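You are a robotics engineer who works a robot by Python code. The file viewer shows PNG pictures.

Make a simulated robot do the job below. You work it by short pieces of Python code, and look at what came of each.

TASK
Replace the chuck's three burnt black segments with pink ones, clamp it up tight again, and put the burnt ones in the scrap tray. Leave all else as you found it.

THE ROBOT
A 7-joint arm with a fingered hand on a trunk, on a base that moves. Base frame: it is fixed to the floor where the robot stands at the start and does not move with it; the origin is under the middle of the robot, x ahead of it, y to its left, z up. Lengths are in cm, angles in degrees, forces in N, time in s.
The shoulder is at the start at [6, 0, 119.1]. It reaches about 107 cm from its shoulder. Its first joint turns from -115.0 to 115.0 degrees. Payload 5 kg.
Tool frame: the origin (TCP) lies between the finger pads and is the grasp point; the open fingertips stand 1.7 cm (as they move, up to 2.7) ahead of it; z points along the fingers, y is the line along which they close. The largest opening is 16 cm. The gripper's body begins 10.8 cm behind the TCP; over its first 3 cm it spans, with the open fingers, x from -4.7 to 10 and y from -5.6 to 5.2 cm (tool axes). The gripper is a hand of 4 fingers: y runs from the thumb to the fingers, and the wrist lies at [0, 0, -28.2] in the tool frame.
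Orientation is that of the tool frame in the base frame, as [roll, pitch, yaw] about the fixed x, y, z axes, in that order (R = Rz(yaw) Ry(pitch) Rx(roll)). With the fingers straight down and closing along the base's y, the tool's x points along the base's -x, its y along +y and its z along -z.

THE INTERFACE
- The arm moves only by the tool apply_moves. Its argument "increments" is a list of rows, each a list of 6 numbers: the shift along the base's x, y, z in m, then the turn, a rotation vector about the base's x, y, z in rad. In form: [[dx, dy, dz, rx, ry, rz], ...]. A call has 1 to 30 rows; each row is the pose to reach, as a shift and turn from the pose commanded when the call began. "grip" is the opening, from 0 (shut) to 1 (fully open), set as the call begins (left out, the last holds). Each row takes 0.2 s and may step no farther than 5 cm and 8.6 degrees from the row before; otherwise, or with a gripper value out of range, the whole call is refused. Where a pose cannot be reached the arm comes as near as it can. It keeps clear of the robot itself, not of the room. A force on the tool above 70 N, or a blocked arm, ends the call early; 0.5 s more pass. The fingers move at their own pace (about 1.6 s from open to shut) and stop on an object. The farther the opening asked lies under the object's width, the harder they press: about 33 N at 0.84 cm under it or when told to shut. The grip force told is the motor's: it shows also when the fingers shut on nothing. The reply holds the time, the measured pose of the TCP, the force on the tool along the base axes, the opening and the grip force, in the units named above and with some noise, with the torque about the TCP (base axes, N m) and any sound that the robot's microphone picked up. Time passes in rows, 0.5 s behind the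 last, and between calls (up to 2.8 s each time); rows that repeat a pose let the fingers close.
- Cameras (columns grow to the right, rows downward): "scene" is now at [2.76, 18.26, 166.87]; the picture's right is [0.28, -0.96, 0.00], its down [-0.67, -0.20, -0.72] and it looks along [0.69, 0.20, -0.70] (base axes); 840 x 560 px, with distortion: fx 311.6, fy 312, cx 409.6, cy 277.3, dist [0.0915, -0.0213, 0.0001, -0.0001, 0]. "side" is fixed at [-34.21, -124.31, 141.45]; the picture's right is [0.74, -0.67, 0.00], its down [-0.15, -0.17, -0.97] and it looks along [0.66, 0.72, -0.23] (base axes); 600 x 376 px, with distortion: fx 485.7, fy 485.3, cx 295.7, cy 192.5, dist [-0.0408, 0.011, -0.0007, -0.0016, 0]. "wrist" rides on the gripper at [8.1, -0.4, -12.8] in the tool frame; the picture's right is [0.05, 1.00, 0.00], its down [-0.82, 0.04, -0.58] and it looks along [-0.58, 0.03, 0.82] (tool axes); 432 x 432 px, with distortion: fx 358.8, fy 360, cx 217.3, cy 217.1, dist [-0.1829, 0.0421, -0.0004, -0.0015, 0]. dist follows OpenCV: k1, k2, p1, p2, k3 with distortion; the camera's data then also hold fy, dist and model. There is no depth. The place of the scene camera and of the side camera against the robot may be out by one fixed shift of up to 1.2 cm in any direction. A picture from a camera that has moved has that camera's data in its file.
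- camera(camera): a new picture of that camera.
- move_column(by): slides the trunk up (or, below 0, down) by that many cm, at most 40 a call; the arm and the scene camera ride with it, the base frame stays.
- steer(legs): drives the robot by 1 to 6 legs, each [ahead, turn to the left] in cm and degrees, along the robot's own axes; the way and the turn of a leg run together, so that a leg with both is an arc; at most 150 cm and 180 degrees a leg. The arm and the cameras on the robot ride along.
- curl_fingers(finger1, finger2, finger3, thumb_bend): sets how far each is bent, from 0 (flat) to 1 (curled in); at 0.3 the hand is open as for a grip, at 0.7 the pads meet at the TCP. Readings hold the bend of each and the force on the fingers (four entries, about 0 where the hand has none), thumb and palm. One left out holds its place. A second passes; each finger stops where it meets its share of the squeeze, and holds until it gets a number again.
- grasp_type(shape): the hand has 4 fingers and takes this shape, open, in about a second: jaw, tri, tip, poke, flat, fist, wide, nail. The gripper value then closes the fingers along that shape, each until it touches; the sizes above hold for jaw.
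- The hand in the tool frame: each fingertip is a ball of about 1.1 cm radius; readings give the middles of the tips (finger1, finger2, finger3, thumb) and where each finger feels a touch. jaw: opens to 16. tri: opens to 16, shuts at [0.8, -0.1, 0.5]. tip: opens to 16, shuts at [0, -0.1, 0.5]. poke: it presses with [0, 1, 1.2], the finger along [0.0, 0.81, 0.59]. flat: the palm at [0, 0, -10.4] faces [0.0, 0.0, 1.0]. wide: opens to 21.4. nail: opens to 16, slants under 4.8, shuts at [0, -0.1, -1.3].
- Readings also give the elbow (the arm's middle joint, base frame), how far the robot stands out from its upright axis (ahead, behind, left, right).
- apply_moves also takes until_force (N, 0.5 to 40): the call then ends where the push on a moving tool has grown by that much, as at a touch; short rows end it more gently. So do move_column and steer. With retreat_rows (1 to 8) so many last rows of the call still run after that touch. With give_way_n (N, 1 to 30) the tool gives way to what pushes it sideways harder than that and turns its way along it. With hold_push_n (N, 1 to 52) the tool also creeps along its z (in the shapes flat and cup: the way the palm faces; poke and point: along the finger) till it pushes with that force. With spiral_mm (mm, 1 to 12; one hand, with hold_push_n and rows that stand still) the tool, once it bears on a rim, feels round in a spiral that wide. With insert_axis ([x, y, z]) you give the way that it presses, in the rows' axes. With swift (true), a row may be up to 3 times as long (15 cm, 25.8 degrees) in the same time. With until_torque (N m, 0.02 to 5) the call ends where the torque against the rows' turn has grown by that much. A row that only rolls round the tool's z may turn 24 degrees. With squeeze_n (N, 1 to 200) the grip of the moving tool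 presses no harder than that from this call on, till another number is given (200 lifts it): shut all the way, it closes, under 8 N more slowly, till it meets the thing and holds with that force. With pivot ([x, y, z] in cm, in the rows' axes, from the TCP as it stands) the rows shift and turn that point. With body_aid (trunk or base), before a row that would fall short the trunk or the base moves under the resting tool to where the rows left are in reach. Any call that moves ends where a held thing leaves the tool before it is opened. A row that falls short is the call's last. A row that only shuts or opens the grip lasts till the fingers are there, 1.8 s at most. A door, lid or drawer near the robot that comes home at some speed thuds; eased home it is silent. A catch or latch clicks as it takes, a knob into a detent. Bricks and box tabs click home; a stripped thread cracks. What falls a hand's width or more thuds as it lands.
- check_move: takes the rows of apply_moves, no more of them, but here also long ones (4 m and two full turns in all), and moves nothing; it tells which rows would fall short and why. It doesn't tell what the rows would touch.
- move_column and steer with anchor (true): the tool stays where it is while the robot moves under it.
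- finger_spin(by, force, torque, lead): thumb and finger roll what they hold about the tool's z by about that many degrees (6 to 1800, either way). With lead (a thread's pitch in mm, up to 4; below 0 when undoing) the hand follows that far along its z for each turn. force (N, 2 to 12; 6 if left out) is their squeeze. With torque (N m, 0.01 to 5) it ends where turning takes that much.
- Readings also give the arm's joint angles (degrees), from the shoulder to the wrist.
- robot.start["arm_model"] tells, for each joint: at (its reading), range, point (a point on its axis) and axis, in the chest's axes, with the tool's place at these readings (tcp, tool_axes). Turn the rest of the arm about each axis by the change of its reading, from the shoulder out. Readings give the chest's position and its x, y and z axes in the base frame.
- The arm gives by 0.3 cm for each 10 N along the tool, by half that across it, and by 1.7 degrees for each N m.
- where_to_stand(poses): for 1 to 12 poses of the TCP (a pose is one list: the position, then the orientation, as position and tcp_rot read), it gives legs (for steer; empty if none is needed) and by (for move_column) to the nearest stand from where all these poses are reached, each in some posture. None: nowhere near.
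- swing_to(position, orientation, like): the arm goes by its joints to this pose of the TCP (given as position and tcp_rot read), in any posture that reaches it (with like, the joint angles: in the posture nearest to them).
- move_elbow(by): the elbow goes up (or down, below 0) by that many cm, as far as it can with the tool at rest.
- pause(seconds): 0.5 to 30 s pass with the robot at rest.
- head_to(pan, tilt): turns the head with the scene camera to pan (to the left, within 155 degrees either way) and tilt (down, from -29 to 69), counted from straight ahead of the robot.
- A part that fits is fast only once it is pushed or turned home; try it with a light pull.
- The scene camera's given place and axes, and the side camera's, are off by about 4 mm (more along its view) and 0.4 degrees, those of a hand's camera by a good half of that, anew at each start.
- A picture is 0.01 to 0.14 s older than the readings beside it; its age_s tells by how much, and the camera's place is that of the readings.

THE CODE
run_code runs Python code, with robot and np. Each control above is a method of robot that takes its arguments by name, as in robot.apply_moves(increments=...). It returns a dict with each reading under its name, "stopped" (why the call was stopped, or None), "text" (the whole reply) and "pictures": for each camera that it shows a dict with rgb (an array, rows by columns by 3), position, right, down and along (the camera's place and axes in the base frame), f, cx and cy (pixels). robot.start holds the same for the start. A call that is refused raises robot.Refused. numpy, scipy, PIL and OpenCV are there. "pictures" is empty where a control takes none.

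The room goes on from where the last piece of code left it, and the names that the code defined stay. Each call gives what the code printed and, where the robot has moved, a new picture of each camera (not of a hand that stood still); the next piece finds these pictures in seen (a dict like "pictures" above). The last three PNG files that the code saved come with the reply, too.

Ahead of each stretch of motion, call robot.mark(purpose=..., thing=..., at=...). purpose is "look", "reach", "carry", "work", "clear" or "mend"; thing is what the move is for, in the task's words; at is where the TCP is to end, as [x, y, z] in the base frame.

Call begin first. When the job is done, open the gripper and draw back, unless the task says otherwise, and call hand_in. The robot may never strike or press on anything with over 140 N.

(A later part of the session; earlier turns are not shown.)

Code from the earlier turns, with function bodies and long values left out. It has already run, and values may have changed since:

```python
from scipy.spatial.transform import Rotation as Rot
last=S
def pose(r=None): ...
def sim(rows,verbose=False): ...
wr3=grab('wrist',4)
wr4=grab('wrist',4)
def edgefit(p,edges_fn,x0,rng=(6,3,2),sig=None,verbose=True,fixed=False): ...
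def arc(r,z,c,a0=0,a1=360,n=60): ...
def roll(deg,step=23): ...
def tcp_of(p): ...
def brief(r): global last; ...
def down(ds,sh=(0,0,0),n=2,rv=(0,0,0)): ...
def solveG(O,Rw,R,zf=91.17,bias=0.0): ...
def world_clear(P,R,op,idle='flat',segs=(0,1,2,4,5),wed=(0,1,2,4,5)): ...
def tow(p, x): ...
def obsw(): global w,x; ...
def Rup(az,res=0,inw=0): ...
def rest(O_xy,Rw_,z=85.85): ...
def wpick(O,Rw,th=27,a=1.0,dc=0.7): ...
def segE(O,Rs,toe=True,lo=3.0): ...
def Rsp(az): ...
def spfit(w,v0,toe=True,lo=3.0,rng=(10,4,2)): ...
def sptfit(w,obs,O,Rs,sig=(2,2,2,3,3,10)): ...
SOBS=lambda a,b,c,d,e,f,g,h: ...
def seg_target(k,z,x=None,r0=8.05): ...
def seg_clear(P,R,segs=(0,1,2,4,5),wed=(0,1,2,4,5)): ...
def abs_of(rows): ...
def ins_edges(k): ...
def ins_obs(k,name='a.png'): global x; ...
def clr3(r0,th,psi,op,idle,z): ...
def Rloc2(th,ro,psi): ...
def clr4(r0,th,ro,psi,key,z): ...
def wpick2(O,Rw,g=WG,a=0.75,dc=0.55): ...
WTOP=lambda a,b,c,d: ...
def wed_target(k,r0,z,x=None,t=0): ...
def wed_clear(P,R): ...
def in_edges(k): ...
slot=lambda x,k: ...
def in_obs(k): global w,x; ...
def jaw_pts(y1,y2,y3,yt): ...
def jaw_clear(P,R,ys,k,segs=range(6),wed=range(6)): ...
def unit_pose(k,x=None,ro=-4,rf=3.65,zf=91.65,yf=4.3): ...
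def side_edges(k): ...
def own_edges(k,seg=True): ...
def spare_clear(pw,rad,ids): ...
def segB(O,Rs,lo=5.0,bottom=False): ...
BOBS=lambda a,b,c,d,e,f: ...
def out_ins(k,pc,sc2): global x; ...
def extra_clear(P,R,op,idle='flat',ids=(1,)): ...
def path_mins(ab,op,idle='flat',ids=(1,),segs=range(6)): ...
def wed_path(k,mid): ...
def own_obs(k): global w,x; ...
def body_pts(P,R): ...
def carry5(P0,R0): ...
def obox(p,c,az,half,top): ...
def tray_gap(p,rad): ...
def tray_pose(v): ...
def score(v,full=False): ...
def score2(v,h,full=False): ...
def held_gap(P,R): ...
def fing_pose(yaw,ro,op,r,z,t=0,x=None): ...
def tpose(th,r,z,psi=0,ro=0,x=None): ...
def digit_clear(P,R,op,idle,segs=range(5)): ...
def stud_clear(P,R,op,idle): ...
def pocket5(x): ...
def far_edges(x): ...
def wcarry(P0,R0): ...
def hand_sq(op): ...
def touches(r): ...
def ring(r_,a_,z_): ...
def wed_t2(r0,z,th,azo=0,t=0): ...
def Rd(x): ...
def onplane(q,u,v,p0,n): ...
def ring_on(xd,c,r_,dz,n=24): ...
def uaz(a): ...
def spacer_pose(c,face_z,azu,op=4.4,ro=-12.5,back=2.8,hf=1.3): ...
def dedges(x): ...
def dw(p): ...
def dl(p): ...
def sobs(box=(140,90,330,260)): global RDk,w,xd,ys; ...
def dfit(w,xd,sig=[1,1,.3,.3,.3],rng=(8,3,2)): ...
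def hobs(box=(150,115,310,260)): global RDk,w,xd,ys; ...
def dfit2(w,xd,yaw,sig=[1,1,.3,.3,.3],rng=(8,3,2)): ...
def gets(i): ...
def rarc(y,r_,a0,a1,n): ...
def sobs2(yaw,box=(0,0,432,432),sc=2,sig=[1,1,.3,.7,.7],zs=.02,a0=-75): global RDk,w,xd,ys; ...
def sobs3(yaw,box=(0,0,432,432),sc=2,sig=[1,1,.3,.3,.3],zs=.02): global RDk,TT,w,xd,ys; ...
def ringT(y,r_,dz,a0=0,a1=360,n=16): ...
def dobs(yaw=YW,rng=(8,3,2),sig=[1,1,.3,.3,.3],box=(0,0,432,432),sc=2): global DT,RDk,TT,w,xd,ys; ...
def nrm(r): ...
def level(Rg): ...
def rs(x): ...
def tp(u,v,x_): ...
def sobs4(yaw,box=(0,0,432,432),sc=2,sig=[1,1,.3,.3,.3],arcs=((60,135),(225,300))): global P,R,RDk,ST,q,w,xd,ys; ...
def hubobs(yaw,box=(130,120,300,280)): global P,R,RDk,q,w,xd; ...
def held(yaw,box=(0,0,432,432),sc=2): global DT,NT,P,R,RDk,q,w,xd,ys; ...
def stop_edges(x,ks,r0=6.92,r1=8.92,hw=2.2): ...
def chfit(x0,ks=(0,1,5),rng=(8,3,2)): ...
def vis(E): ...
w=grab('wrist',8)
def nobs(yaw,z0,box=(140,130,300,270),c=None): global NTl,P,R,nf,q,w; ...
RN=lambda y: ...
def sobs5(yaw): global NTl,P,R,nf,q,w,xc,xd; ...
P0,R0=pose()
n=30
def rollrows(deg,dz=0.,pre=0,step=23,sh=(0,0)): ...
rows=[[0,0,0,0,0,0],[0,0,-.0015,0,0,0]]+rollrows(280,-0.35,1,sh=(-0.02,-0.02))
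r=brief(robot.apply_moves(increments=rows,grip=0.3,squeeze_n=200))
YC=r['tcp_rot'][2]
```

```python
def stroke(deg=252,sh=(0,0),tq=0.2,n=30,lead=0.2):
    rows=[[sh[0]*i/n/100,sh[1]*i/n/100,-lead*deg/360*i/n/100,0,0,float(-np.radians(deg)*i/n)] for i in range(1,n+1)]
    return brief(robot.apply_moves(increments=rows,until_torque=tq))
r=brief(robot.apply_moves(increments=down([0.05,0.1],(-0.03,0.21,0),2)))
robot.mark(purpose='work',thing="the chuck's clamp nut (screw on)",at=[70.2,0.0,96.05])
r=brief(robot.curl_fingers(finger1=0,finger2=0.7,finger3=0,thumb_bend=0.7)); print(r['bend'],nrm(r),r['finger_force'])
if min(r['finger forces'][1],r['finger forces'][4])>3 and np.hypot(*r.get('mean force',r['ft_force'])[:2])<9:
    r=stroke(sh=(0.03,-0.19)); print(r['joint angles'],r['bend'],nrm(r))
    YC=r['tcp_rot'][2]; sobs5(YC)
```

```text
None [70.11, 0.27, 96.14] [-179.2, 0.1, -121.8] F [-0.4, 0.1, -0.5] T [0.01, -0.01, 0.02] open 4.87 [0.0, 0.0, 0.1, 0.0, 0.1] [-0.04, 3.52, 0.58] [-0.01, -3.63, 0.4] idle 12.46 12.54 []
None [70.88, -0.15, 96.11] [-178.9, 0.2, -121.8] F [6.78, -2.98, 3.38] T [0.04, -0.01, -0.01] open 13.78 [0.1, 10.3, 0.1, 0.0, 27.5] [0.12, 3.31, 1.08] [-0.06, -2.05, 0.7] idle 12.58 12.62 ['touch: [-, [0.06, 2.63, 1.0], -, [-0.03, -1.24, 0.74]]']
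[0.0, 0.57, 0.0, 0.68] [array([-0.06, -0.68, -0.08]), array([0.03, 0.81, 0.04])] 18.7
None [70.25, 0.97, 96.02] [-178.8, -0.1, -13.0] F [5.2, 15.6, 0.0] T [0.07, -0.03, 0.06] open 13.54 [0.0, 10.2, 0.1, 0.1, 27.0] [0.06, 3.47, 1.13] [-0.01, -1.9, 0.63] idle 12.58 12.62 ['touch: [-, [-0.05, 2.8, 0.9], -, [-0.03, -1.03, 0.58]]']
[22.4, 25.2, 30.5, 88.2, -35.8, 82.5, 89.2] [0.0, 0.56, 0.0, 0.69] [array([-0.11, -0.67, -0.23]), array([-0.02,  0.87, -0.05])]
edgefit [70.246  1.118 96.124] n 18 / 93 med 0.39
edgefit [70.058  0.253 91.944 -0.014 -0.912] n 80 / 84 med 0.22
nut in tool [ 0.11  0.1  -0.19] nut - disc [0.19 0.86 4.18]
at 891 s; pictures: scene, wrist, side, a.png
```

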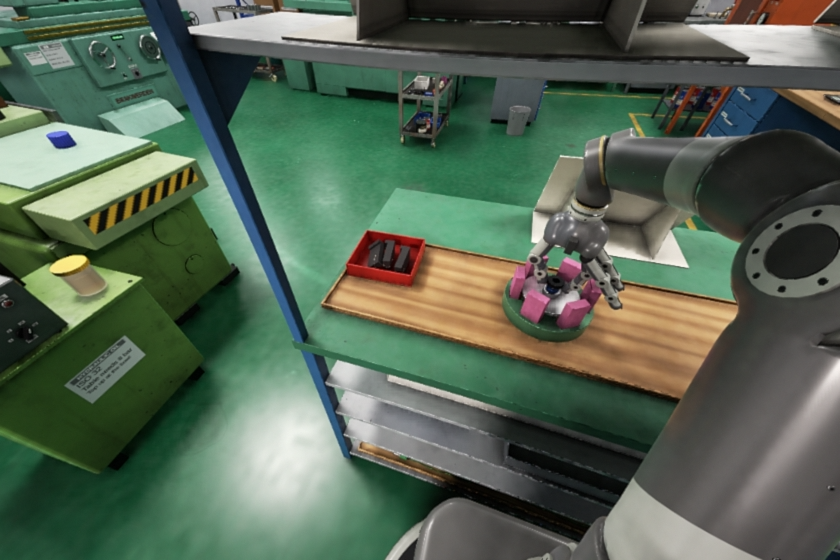

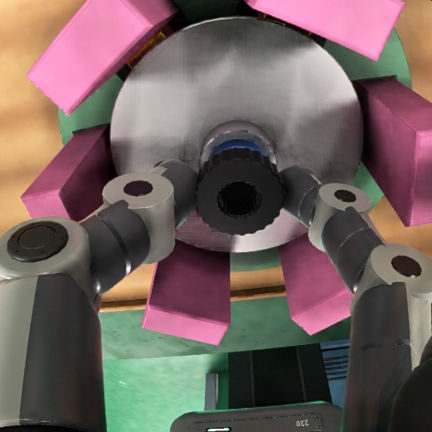

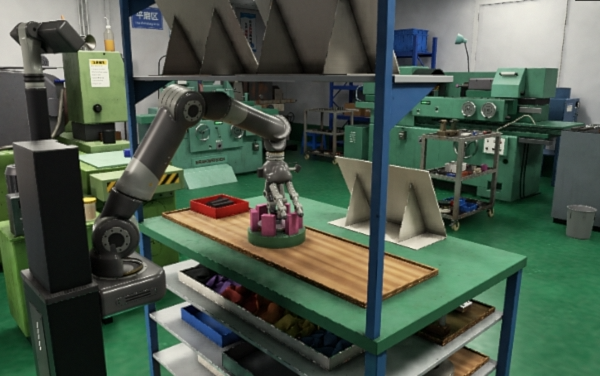

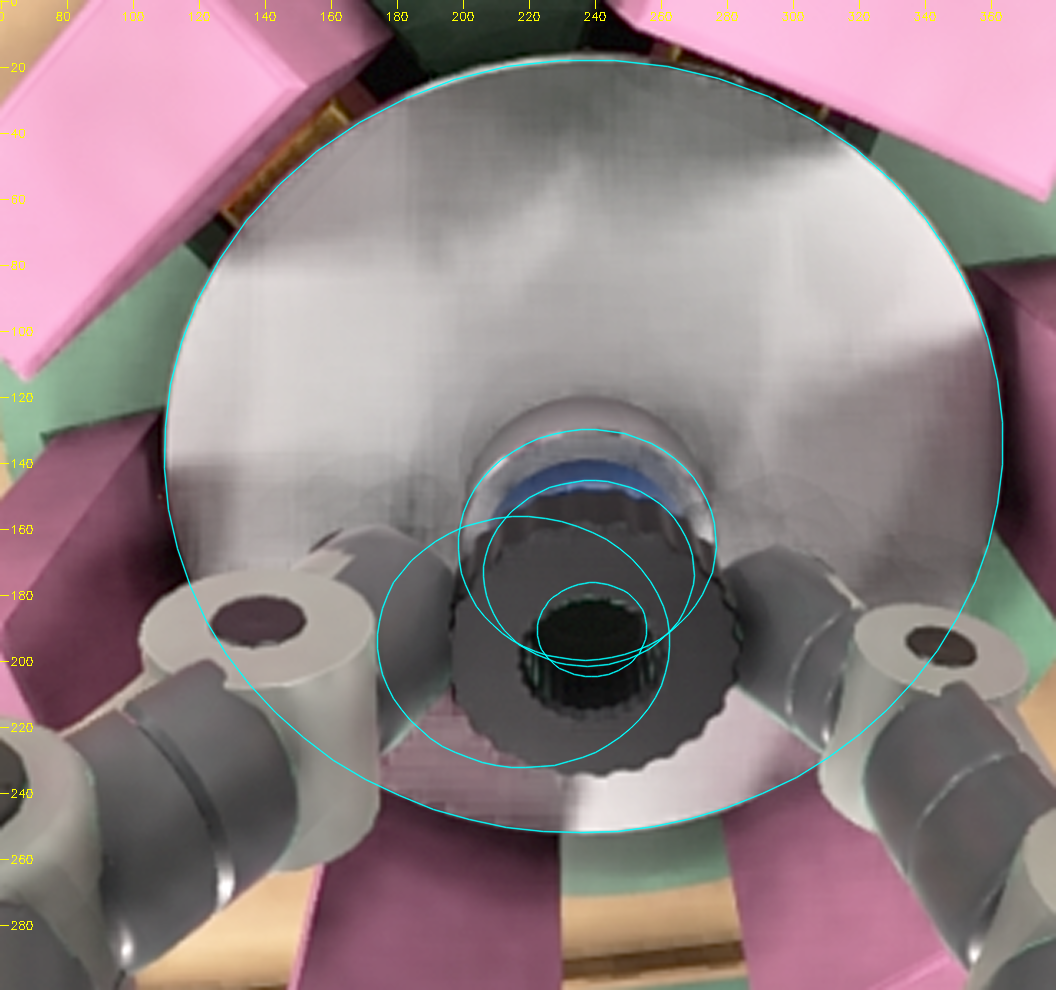

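```python
robot.mark(purpose='work',thing="the chuck's clamp nut (new grip for the next stroke)",at=[70.18,0.11,96.0])
rows=[[0]*6]*3+rollrows(238.5,0.0,1,sh=(-0.01,0.16))
r=brief(robot.apply_moves(increments=rows,grip=0.3,squeeze_n=200)); print(r['joint angles'],r['bend'])
YC=r['tcp_rot'][2]; NUTt=np.array([0,0,-0.2]); sobs5(YC)
```

```text
None [70.07, 0.39, 96.09] [-179.6, 0.1, -134.7] F [0.3, -0.8, -0.7] T [0.0, -0.01, 0.03] open 4.84 [0.1, 0.0, 0.0, 0.0, 0.0] [-0.09, 3.49, 0.59] [0.06, -3.75, 0.39] idle 12.48 12.54 []
[44.0, 37.8, 66.4, 88.5, -62.8, 91.7, -136.5] [0.01, 0.58, 0.01, 0.58]
edgefit [70.279  0.249 96.193] n 86 / 93 med 0.48
edgefit [70.194  0.109 91.999 -0.035  0.009] n 80 / 84 med 0.28
nut in tool [-0.06 -0.04 -0.13] nut - disc [0.08 0.14 4.19]
at 895 s; pictures: scene, wrist, side, a.png
```

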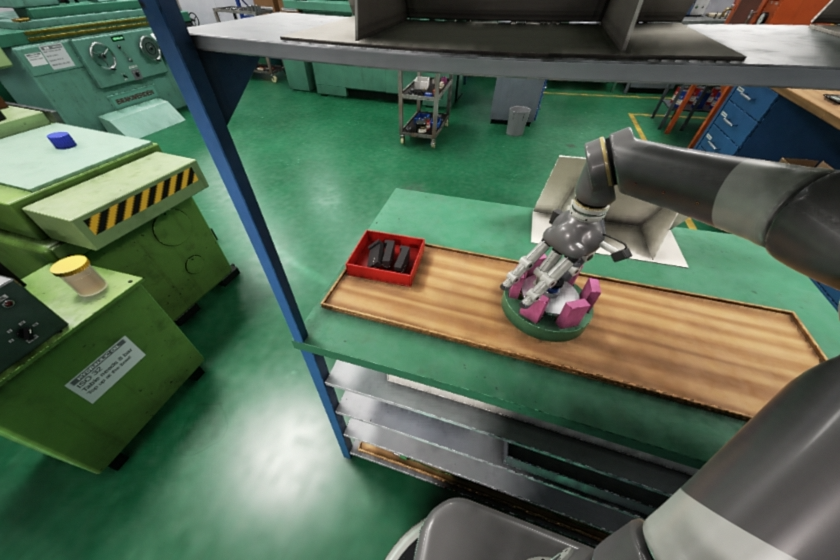

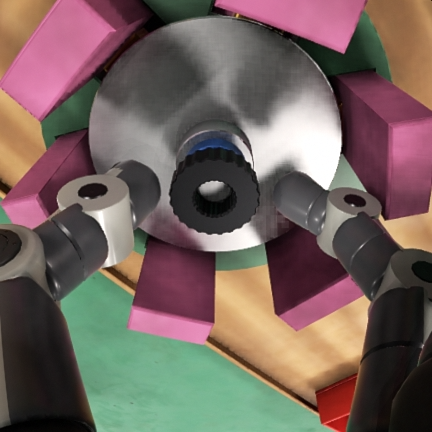

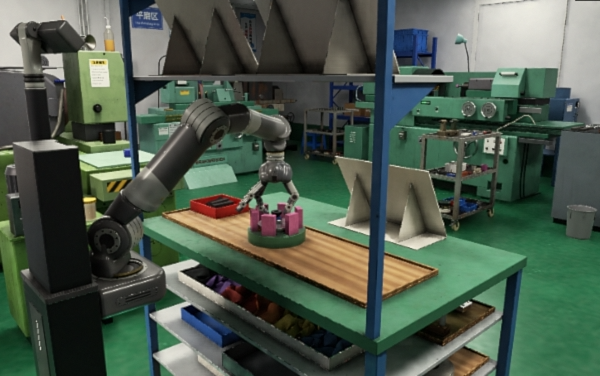

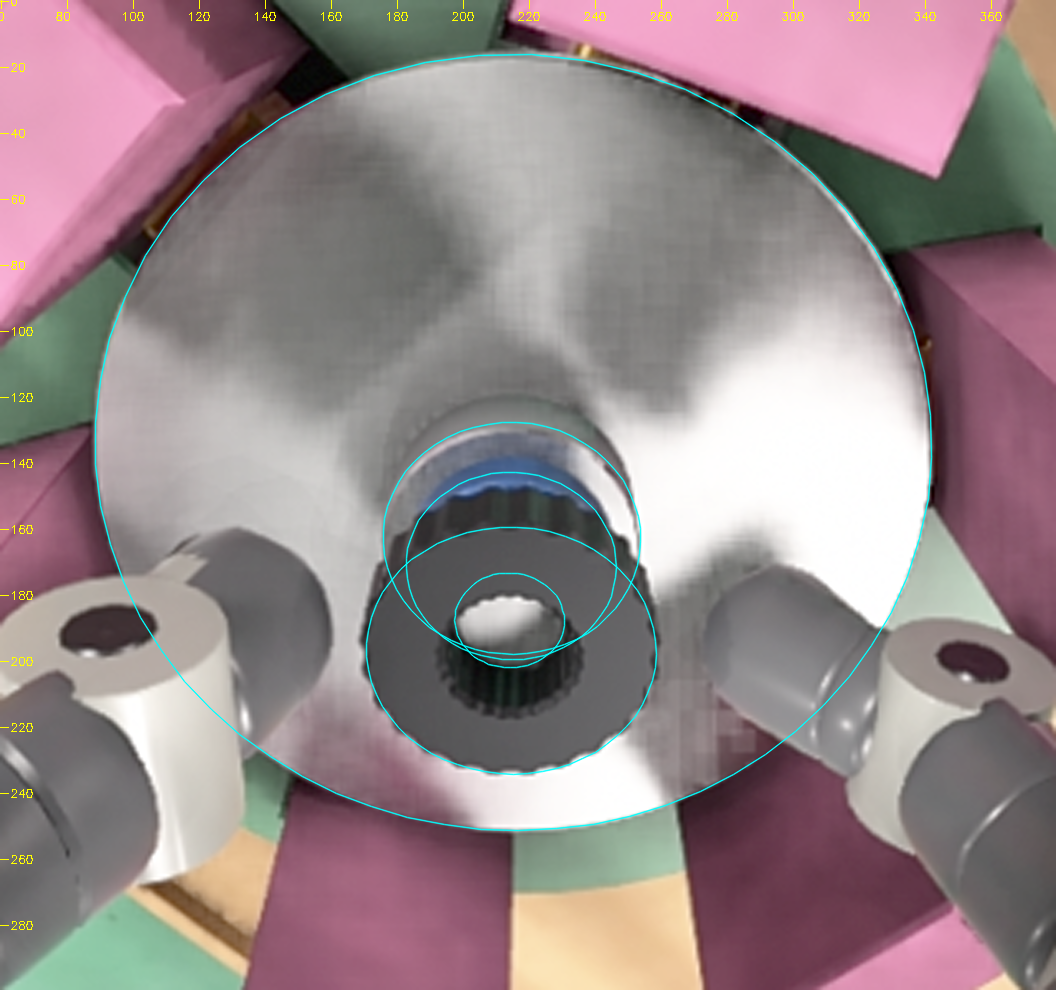

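```python
robot.mark(purpose='work',thing="the chuck's clamp nut (screw on)",at=[70.2,0.1,95.9])
r=brief(robot.apply_moves(increments=down([0.03]*3),grip=0.16,squeeze_n=200))
r=brief(robot.curl_fingers(finger1=0,finger3=0)); print(r['bend'],nrm(r),r['finger_force'])
if min(r['finger forces'][1],r['finger forces'][4])>8 and np.hypot(*r.get('mean force',r['ft_force'])[:2])<8 and max(r['bend'][0],r['bend'][2])<0.1:
    r=stroke(sh=(0.03,-0.17)); print(r['joint angles'],r['bend'],nrm(r))
    YC=r['tcp_rot'][2]; sobs5(YC)
```

```text
None [70.17, 0.23, 95.86] [-179.6, 0.0, -134.8] F [0.97, -0.99, -0.17] T [0.01, 0.06, 0.02] open 3.43 [0.0, 28.8, 0.1, 0.0, 30.0] [-0.08, 2.5, 0.44] [0.04, -2.9, 0.26] idle 10.07 10.12 ['touch: [-, [-0.01, 1.77, 0.55], -, [0.0, -2.01, 0.26]]']
None [70.17, 0.23, 95.86] [-179.6, 0.0, -134.8] F [1.02, -1.09, -0.07] T [0.03, 0.02, 0.01] open 14.37 [0.1, 28.8, 0.0, 0.1, 30.1] [-0.08, 2.5, 0.44] [0.04, -2.9, 0.26] idle 12.66 12.57 ['touch: [-, [0.01, 1.81, 0.47], -, [0.0, -2.02, 0.28]]']
[0.01, 0.63, 0.01, 0.61] [array([ 0.09, -0.69,  0.03]), array([-0.04,  0.88,  0.02])] 29.7
None [70.01, 0.07, 95.9] [-179.5, 0.2, -27.1] F [-2.0, 0.3, 0.1] T [-0.07, 0.08, 0.05] open 14.34 [0.0, 31.0, 0.1, 0.0, 30.5] [-0.08, 2.5, 0.44] [-0.03, -2.79, 0.28] idle 12.66 12.53 ['touch: [-, [-0.01, 1.84, 0.51], -, [0.02, -1.92, 0.3]]']
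[20.6, 24.8, 27.3, 88.5, -34.9, 82.3, 101.9] [0.01, 0.63, 0.01, 0.61] [array([ 0.07, -0.66,  0.07]), array([0.05, 0.87, 0.02])]
edgefit [70.08   0.225 96.148] n 74 / 93 med 0.5
edgefit [70.056  0.212 91.881 -0.012  0.001] n 79 / 84 med 0.3
nut in tool [ 0.1   0.01 -0.47] nut - disc [0.02 0.01 4.27]
at 904 s; pictures: scene, wrist, side, a.png
```

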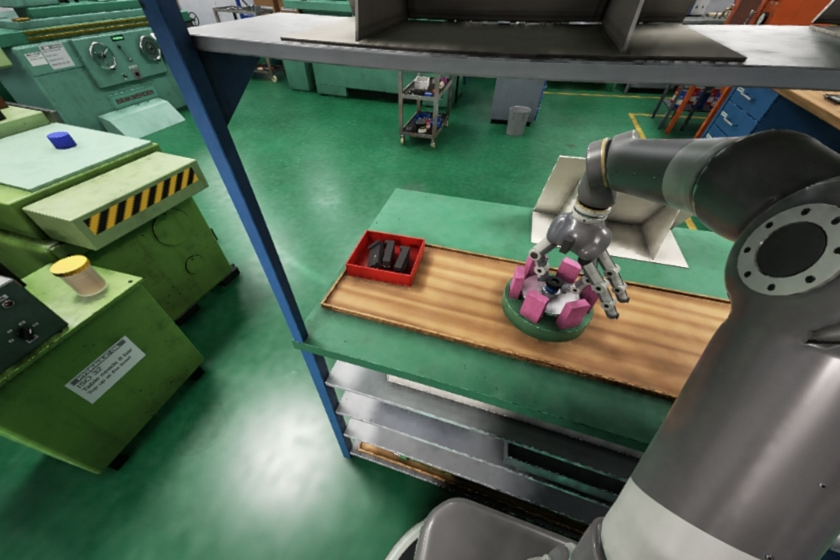

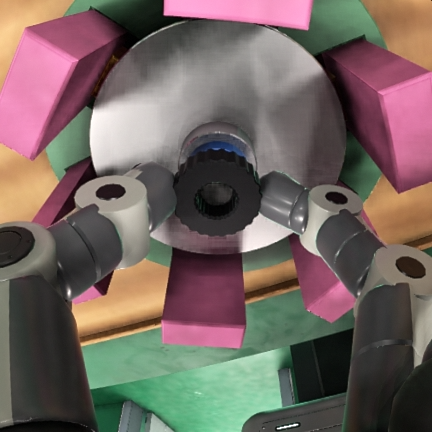

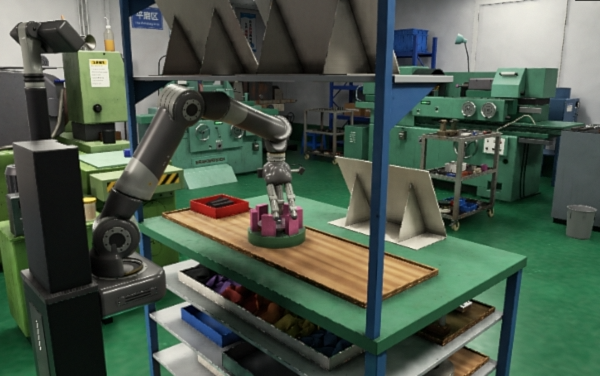

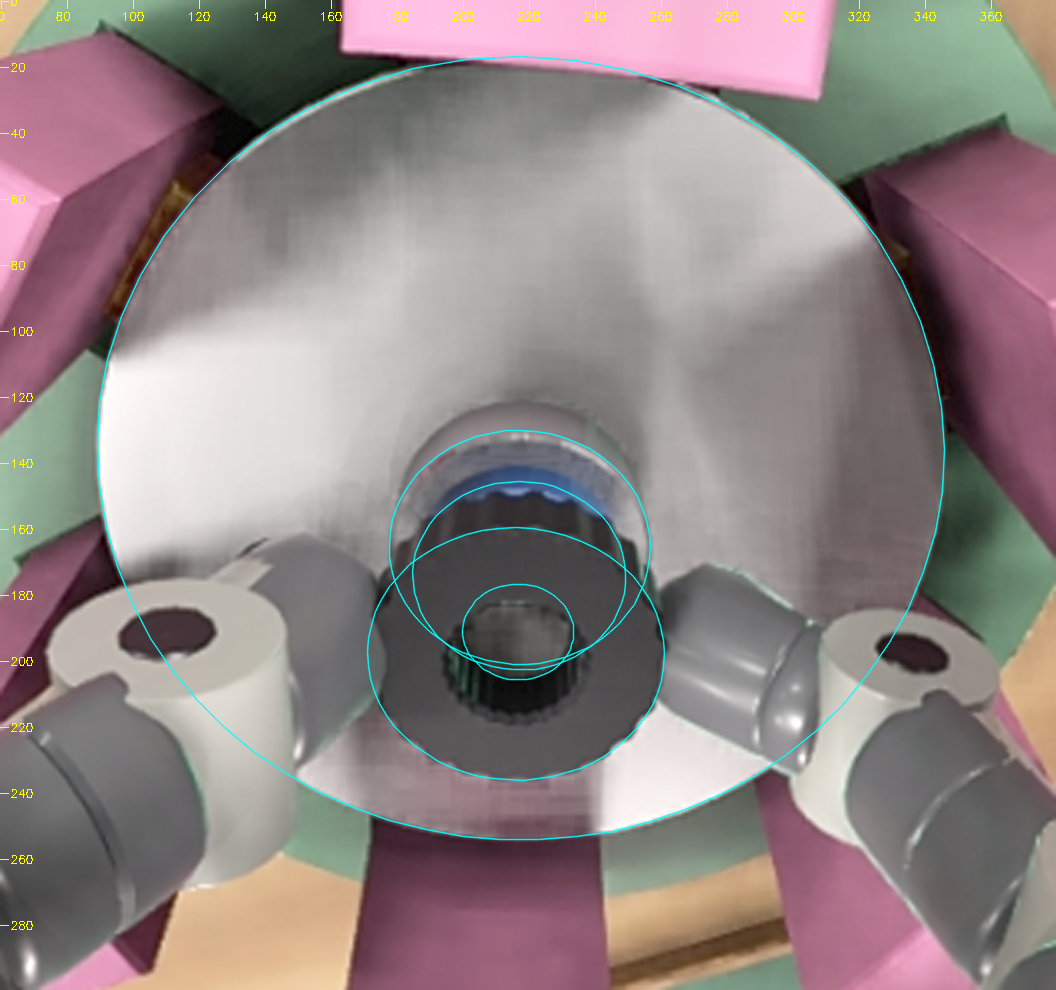

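```python
def nutz(p,yaw=None,x0=None):
    P_,R_=tcp_of(p); yaw=Rot.from_matrix(R_).as_euler('xyz',degrees=True)[2]
    x0=np.array([70.1,0.15,91.9]) if x0 is None else x0
    y=edgefit(p,lambda x:[arc(6.6,x[2],x,yaw+20,yaw+85,26),arc(6.6,x[2],x,yaw+275,yaw+340,26),arc(6.6,x[2],x,yaw+150,yaw+210,16),arc(1.9,x[2]+1.3,x,yaw-50,yaw+50,16)],x0,rng=(8,3,2),verbose=False)
    best=None
    for z0 in (3.7,4.0,4.3):
        z=edgefit(p,lambda z:[arc(1.85,y[2]+z[0],y,yaw+125,yaw+235,40),arc(0.9,y[2]+z[0],y,yaw-60,yaw+60,14)],[z0],rng=(5,2,2),verbose=False)
        best=(best or [])+[round(float(z[0]),2)]
    return y.round(2),best
print('tight at start',nutz(wr3,x0=np.array([69.87,-0.06,91.9])),'after 1 turn',nutz(wr4,x0=np.array([69.9,-0.03,91.9])),'now',nutz(w))
def cycle(back,tq=0.2):
    global r
    robot.mark(purpose='work',thing="the chuck's clamp nut (new grip for the next stroke)",at=[70.18,0.2,float(last['position'][2])])
    r=brief(robot.apply_moves(increments=[[0]*6]*2+rollrows(back,0.0,1,sh=(-0.03*back/252,0.17*back/252)),grip=0.3))
    robot.mark(purpose='work',thing="the chuck's clamp nut (screw on)",at=[70.1,0.1,float(last['position'][2])-0.14])
    r=brief(robot.apply_moves(increments=down([0]*3),grip=0.16))
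    r=brief(robot.curl_fingers(finger1=0,finger3=0))
    if min(r['finger forces'][1],r['finger forces'][4])>8 and np.hypot(*r.get('mean force',r['ft_force'])[:2])<8 and max(r['bend'][0],r['bend'][2])<0.1:
        r=stroke(sh=(0.03,-0.17),tq=tq); print(r['joint angles'],r['bend'],nrm(r)); return True
    return False
ok=cycle(252)
YC=r['tcp_rot'][2]; sobs5(YC); print(nutz(w))
```

```text
tight at start (array([70.  ,  0.08, 92.05]), [3.82, 3.82, 3.82]) after 1 turn (array([70.05,  0.11, 92.04]), [4.05, 4.05, 4.05]) now (array([70.05,  0.21, 91.88]), [4.24, 4.24, 4.24])
None [70.09, 0.25, 95.88] [-179.2, 0.2, -134.4] F [-0.2, 0.0, -0.6] T [0.0, 0.02, -0.01] open 4.92 [0.0, 0.1, 0.0, 0.0, 0.0] [0.02, 3.48, 0.56] [-0.03, -3.66, 0.41] idle 12.5 12.59 []
None [70.14, 0.15, 95.7] [-179.3, 0.1, -134.9] F [0.32, -0.26, 0.06] T [0.04, 0.06, 0.04] open 3.4 [0.0, 30.4, 0.1, 0.1, 30.8] [0.03, 2.4, 0.44] [-0.03, -2.89, 0.31] idle 10.2 10.3 ['touch: [-, [-0.03, 1.9, 0.44], -, [0.13, -1.94, 0.36]]']
None [70.14, 0.15, 95.7] [-179.3, 0.1, -134.9] F [0.28, -0.89, 0.13] T [0.02, 0.05, 0.0] open 14.48 [0.0, 30.3, 0.0, 0.0, 31.0] [0.03, 2.4, 0.44] [-0.03, -2.89, 0.31] idle 12.62 12.63 ['touch: [-, [0.02, 1.81, 0.47], -, [0.09, -1.96, 0.29]]']
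None [70.2, 0.1, 95.63] [-179.7, 0.1, -26.6] F [0.3, -2.0, 0.6] T [-0.1, 0.04, 0.02] open 14.39 [0.0, 31.5, 0.1, 0.0, 30.4] [-0.01, 2.53, 0.64] [-0.01, -2.8, 0.37] idle 12.62 12.63 ['touch: [-, [0.0, 1.9, 0.65], -, [0.04, -1.9, 0.29]]']
[21.2, 25.0, 28.3, 88.5, -35.6, 82.3, 102.1] [0.0, 0.63, 0.01, 0.61] [array([ 0.01, -0.63,  0.01]), array([ 0.05,  0.9 , -0.08])]
edgefit [70.272  0.235 96.097] n 76 / 93 med 0.5
edgefit [70.229  0.24  91.959 -0.018  0.   ] n 80 / 84 med 0.46
nut in tool [ 0.1   0.03 -0.47] nut - disc [ 0.04 -0.    4.14]
(array([70.23,  0.24, 91.96]), [4.08, 4.09, 4.09])
at 917 s; pictures: scene, wrist, side, a.png
```

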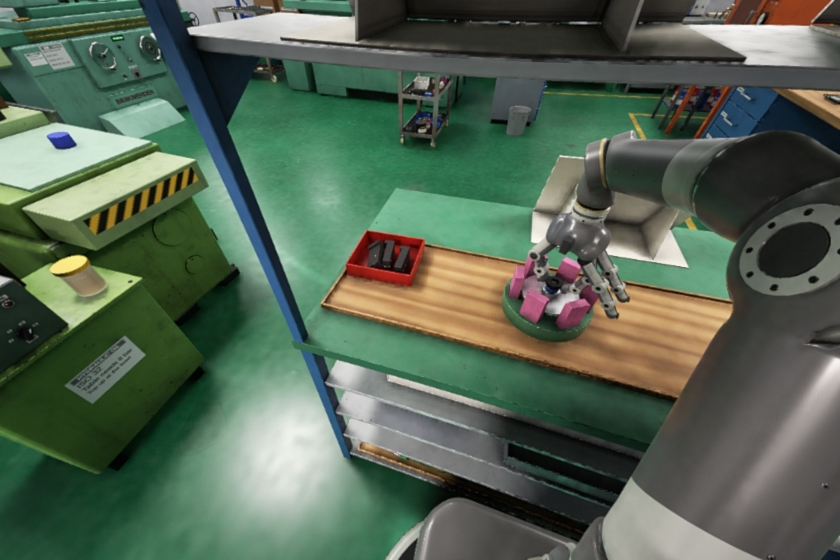

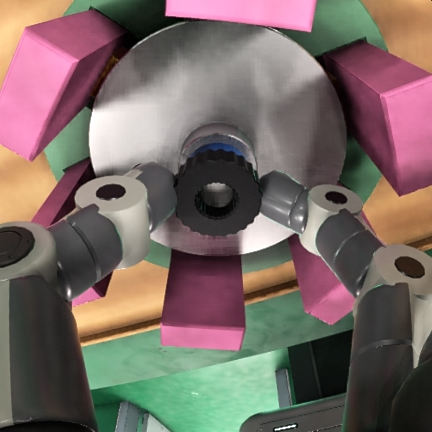

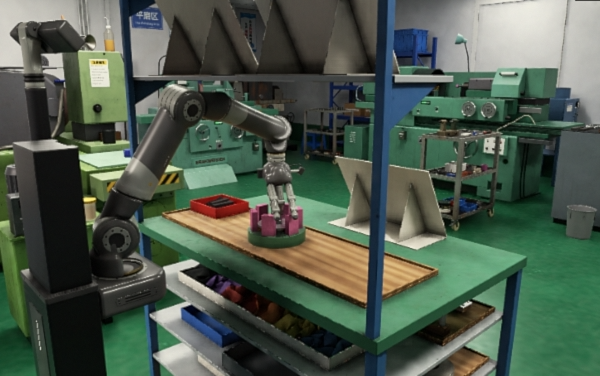

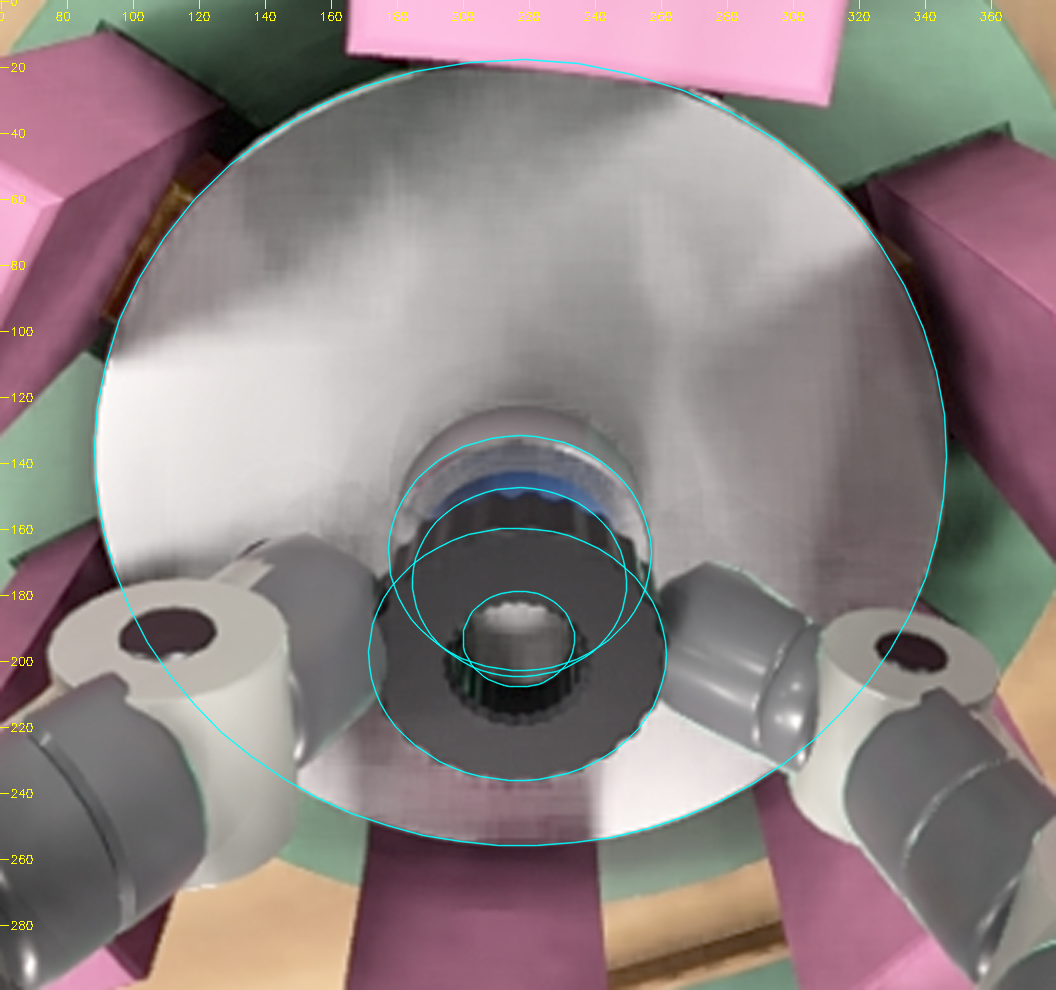

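```python
ok=cycle(252)
YC=r['tcp_rot'][2]; sobs5(YC); print(nutz(w))
```

```text
None [70.17, 0.2, 95.72] [-179.6, 0.1, -134.8] F [0.2, -0.6, 0.6] T [-0.03, 0.03, 0.0] open 4.91 [0.1, 0.0, 0.0, 0.1, 0.0] [0.01, 3.41, 0.63] [-0.06, -3.68, 0.41] idle 12.55 12.52 []
None [70.03, 0.18, 95.78] [-179.6, 0.1, -134.9] F [0.3, -0.13, -0.14] T [0.03, 0.03, 0.01] open 3.49 [0.0, 28.8, 0.1, 0.0, 29.6] [0.02, 2.47, 0.42] [0.04, -2.97, 0.26] idle 10.48 10.22 ['touch: [-, [0.0, 1.82, 0.51], -, [0.13, -2.03, 0.32]]']
None [70.03, 0.19, 95.78] [-179.6, 0.1, -134.9] F [1.08, -0.65, -0.3] T [0.05, 0.03, 0.01] open 14.39 [0.0, 28.7, 0.0, 0.0, 29.7] [0.02, 2.47, 0.42] [0.04, -2.97, 0.26] idle 12.56 12.6 ['touch: [-, [0.01, 1.79, 0.54], -, [0.1, -2.05, 0.27]]']
None [70.27, 0.14, 95.53] [-179.7, 0.1, -26.8] F [-1.4, 1.5, 0.5] T [-0.08, 0.04, 0.0] open 14.35 [0.0, 30.6, 0.0, 0.1, 31.3] [-0.02, 2.6, 0.52] [0.04, -2.97, 0.26] idle 12.56 12.6 ['touch: [-, [0.01, 1.86, 0.54], -, [0.11, -1.91, 0.2]]']
[20.6, 25.0, 27.4, 88.6, -35.3, 82.1, 102.1] [0.01, 0.63, 0.01, 0.61] [array([ 0.03, -0.74,  0.02]), array([ 0.07,  1.06, -0.06])]
edgefit [70.013  0.3   95.85 ] n 70 / 93 med 0.44
edgefit [70.025  0.269 91.906 -0.028 -0.006] n 78 / 84 med 0.32
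nut in tool [ 0.05  0.02 -0.41] nut - disc [-0.01  0.03  3.94]
(array([70.02,  0.27, 91.91]), [3.97, 3.97, 3.97])
at 931 s; pictures: scene, wrist, side, a.png
```

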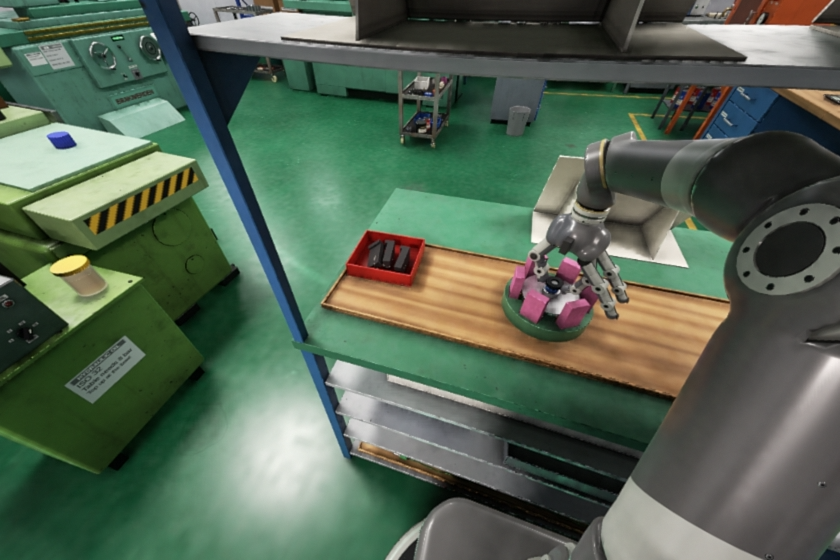

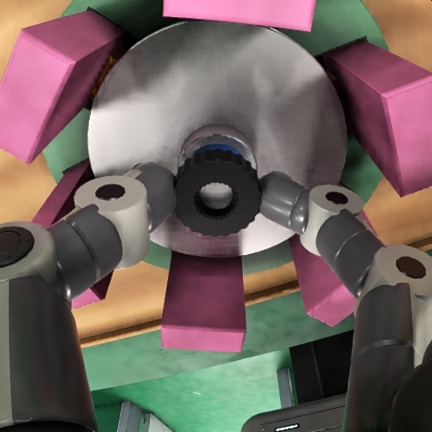

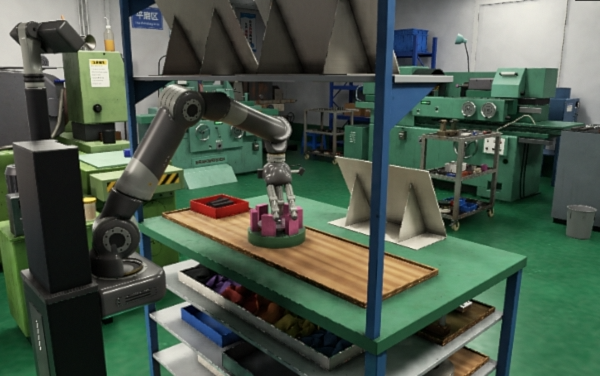

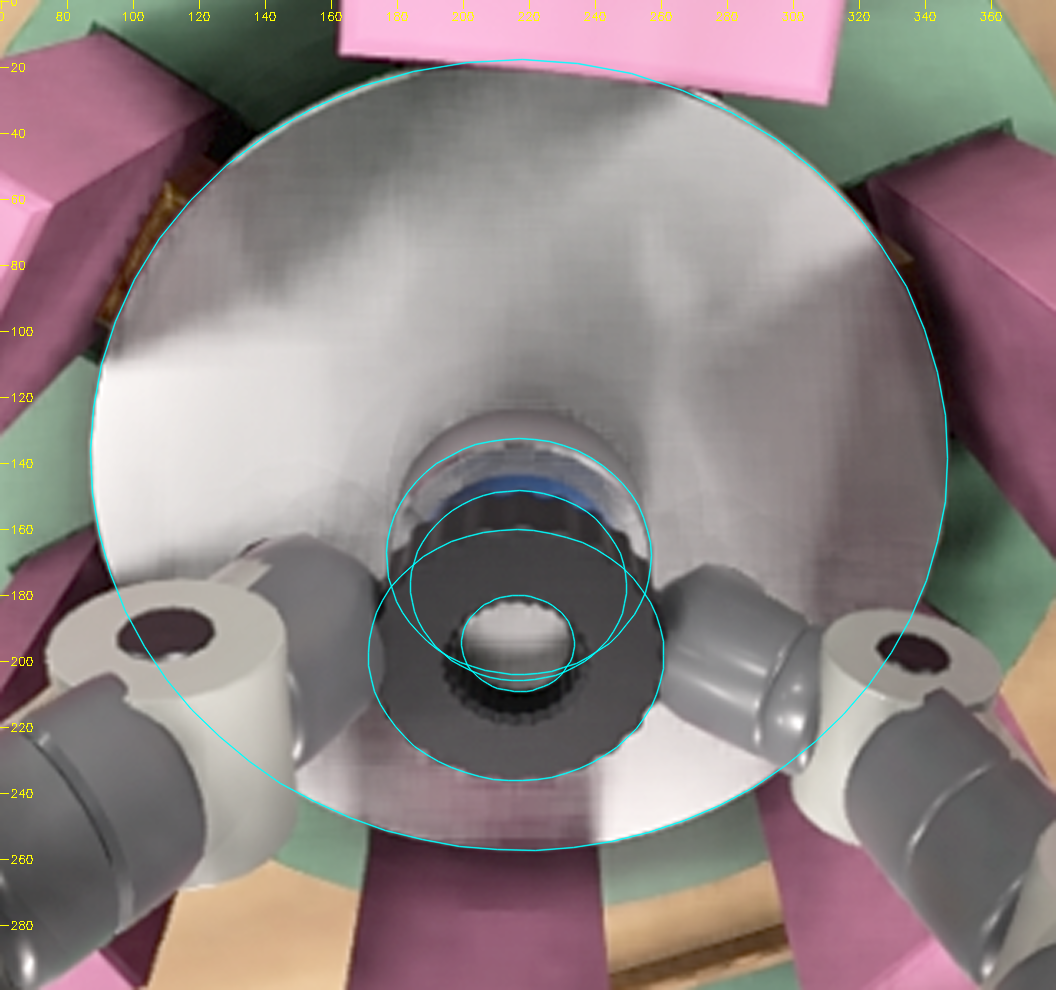

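```python
ok=cycle(252)
print(r['text'])
YC=r['tcp_rot'][2]; sobs5(YC); print(nutz(w))
```

```text
None [70.08, 0.19, 95.54] [-179.7, 0.2, -134.5] F [0.8, 0.9, 0.0] T [0.02, 0.01, -0.04] open 4.91 [0.0, 0.0, 0.0, 0.1, 0.1] [-0.05, 3.48, 0.56] [0.02, -3.65, 0.44] idle 12.38 12.49 []
None [70.18, 0.1, 95.5] [-179.7, 0.2, -135.0] F [0.19, 0.08, 0.16] T [0.02, 0.04, -0.02] open 3.53 [0.0, 29.4, 0.0, 0.1, 29.7] [0.01, 2.52, 0.56] [-0.01, -2.98, 0.3] idle 10.23 10.28 ['touch: [-, [0.17, 1.77, 0.57], -, [-0.1, -2.04, 0.28]]']
None [70.18, 0.1, 95.5] [-179.7, 0.2, -135.0] F [0.47, -0.37, -0.06] T [0.05, 0.01, -0.03] open 14.25 [0.1, 29.2, 0.0, 0.0, 29.7] [0.01, 2.52, 0.56] [-0.01, -2.98, 0.3] idle 12.45 12.55 ['touch: [-, [0.15, 1.81, 0.47], -, [-0.14, -2.03, 0.29]]']
stopped in row 29: the torque grew by the amount asked; the commanded pose is now the measured one [70.28, -0.0, 95.33] [-179.8, -0.1, -5.5] F [0.4, 0.6, 0.3] T [-0.07, 0.02, -0.19] open 14.08 [0.1, 31.0, 0.0, 0.0, 31.3] [0.01, 2.52, 0.56] [-0.02, -2.75, 0.3] idle 12.45 12.55 ['touch: [-, [-0.03, 1.79, 0.57], -, [-0.02, -1.87, 0.27]]']
[23.5, 25.8, 31.5, 88.7, -37.4, 82.1, 82.3] [0.01, 0.63, 0.0, 0.61] [array([-0.04, -0.73,  0.01]), array([ 0.  ,  0.88, -0.03])]
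clock: 943.8
position: [70.28, -0.0, 95.33]
tcp_rot: [-179.8, -0.1, -5.5]
ft_force: [0.4, 0.6, 0.3]
wrist_torque: [-0.07, 0.02, -0.19]
opening: 14.08
finger_force: 31.4
shape: fingers
bend: [0.01, 0.63, 0.0, 0.61]
finger forces: [0.1, 31.0, 0.0, 0.0, 31.3, 0.0]
fingertips: [[2.96, 12.45, -1.38], [0.01, 2.52, 0.56], [-2.96, 12.55, -1.58], [-0.02, -2.75, 0.3]]
touch: [-, [-0.03, 1.79, 0.57], -, [-0.02, -1.87, 0.27]]
joint angles: [23.5, 25.8, 31.5, 88.7, -37.4, 82.1, 82.3]
elbow: [32.05, -5.97, 133.79]
joints allow a turn about the tool's z of: [100.0, -270.0]
trunk travel left (down, up): [-61.3, 37.7]
robot x, y, heading: [7.48, -0.03, 0.1]
stands out: [73.5, 30.2, 34.5, 34.5]
chest position: [7.44, 0.05, 100.38]
chest axes: [[1.0, -0.0002, -0.0001], [0.0002, 1.0, -0.0001], [0.0001, 0.0001, 1.0]]
head pan, tilt: [16.6, 44.3]
stopped in row 29: the torque grew by the amount asked; the commanded pose is now the measured one
edgefit [70.158  0.277 95.723] n 81 / 93 med 0.55
edgefit [70.181  0.243 91.974 -0.007 -0.56 ] n 81 / 84 med 0.25
nut in tool [-0.02  0.02 -0.39] nut - disc [-0.02  0.03  3.75]
(array([70.19,  0.24, 91.94]), [3.83, 3.83, 3.83])
at 944 s; pictures: scene, wrist, side, a.png
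```

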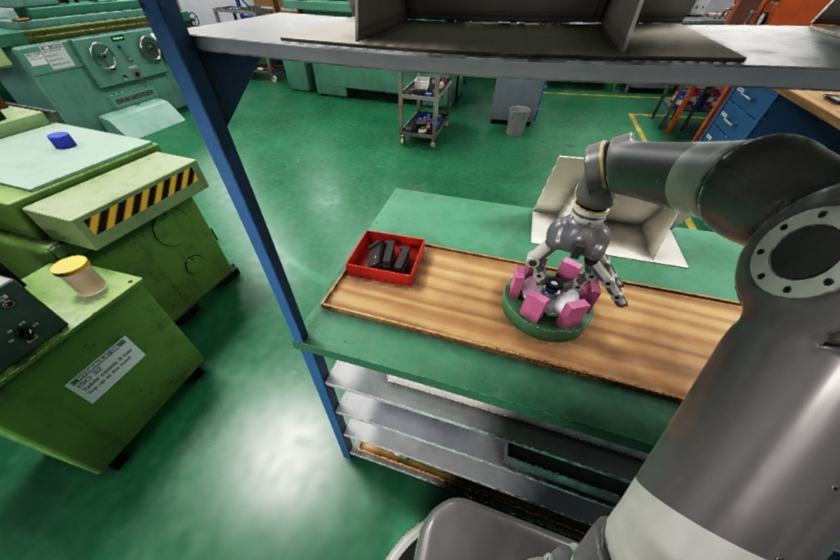

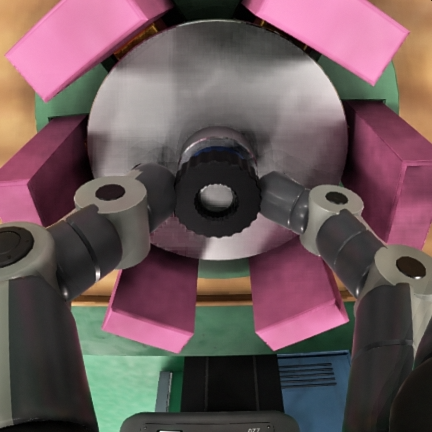

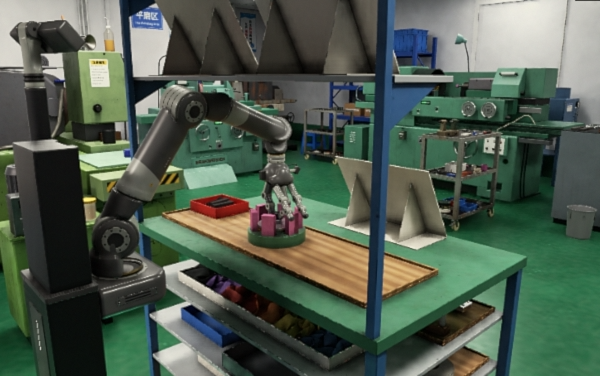

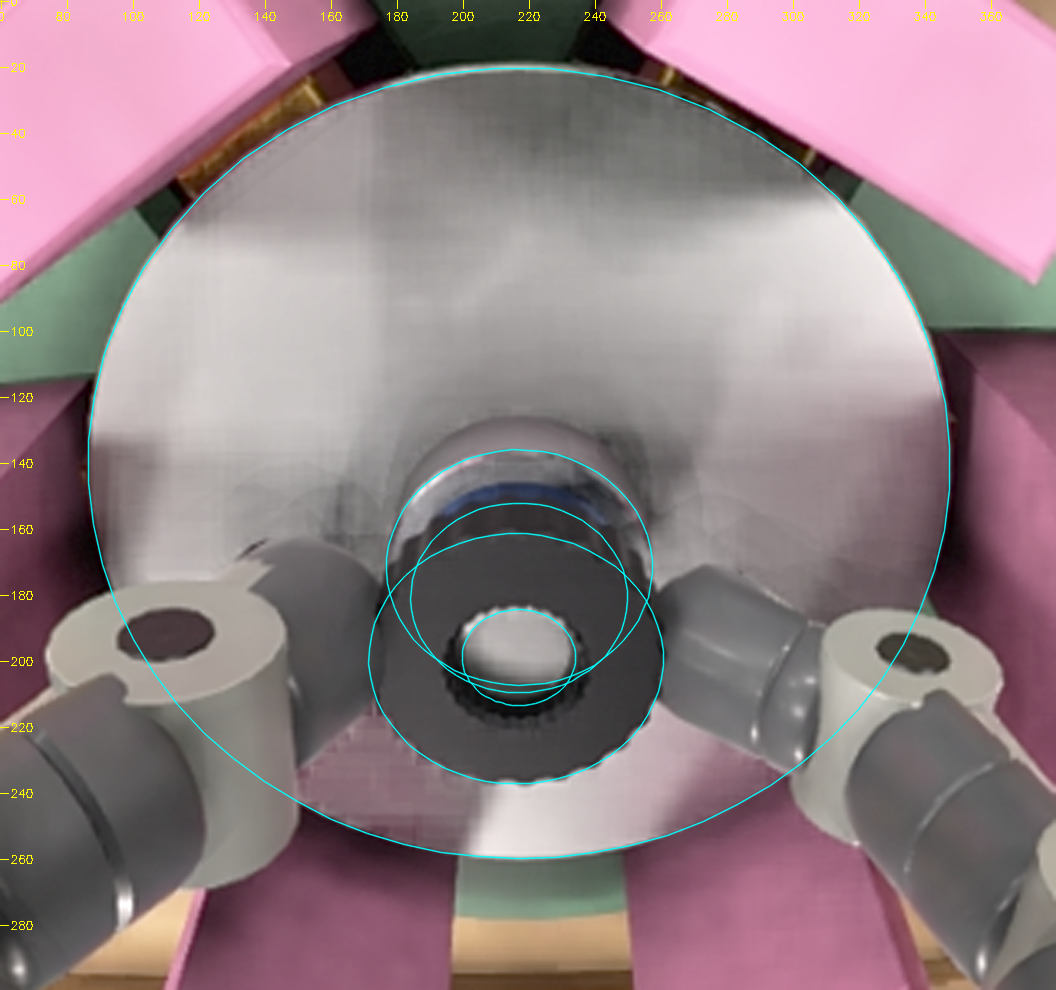

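```python
robot.mark(purpose='work',thing="the chuck's clamp nut (tighten)",at=[70.28,0.0,95.33])
w_before=w
n=20
rows=[[0,0,0,0,0,float(-np.radians(1.5)*i)] for i in range(1,n+1)]
r=brief(robot.apply_moves(increments=rows,until_torque=0.62)); print(r['text'][-300:])
YC=r['tcp_rot'][2]; sobs5(YC); print(nutz(w))
```

```text
None [70.32, -0.02, 95.33] [-179.9, 0.0, -34.3] F [0.5, -1.0, 0.5] T [-0.07, 0.04, 0.48] open 14.08 [0.0, 33.0, 0.0, 0.0, 30.5] [-0.09, 2.6, 0.5] [-0.02, -2.75, 0.3] idle 12.45 12.55 ['touch: [-, [-0.09, 1.86, 0.57], -, [0.03, -1.79, 0.37]]']
 tool's z of: [70.0, -300.0]
trunk travel left (down, up): [-61.3, 37.7]
robot x, y, heading: [7.48, -0.03, 0.1]
stands out: [72.5, 30.2, 34.5, 34.5]
chest position: [7.44, 0.03, 100.38]
chest axes: [[1.0, -0.0003, -0.0001], [0.0003, 1.0, 0.0001], [0.0001, -0.0001, 1.0]]
head pan, tilt: [16.6, 44.3]
edgefit [70.171  0.246 95.916] n 77 / 93 med 0.57
edgefit [70.155  0.242 92.05  -0.02   0.021] n 77 / 84 med 0.45
nut in tool [-0.03  0.04 -0.48] nut - disc [0.02 0.   3.87]
(array([70.15,  0.24, 92.05]), [3.85, 3.85, 3.85])
at 950 s; pictures: scene, wrist, side, a.png
```

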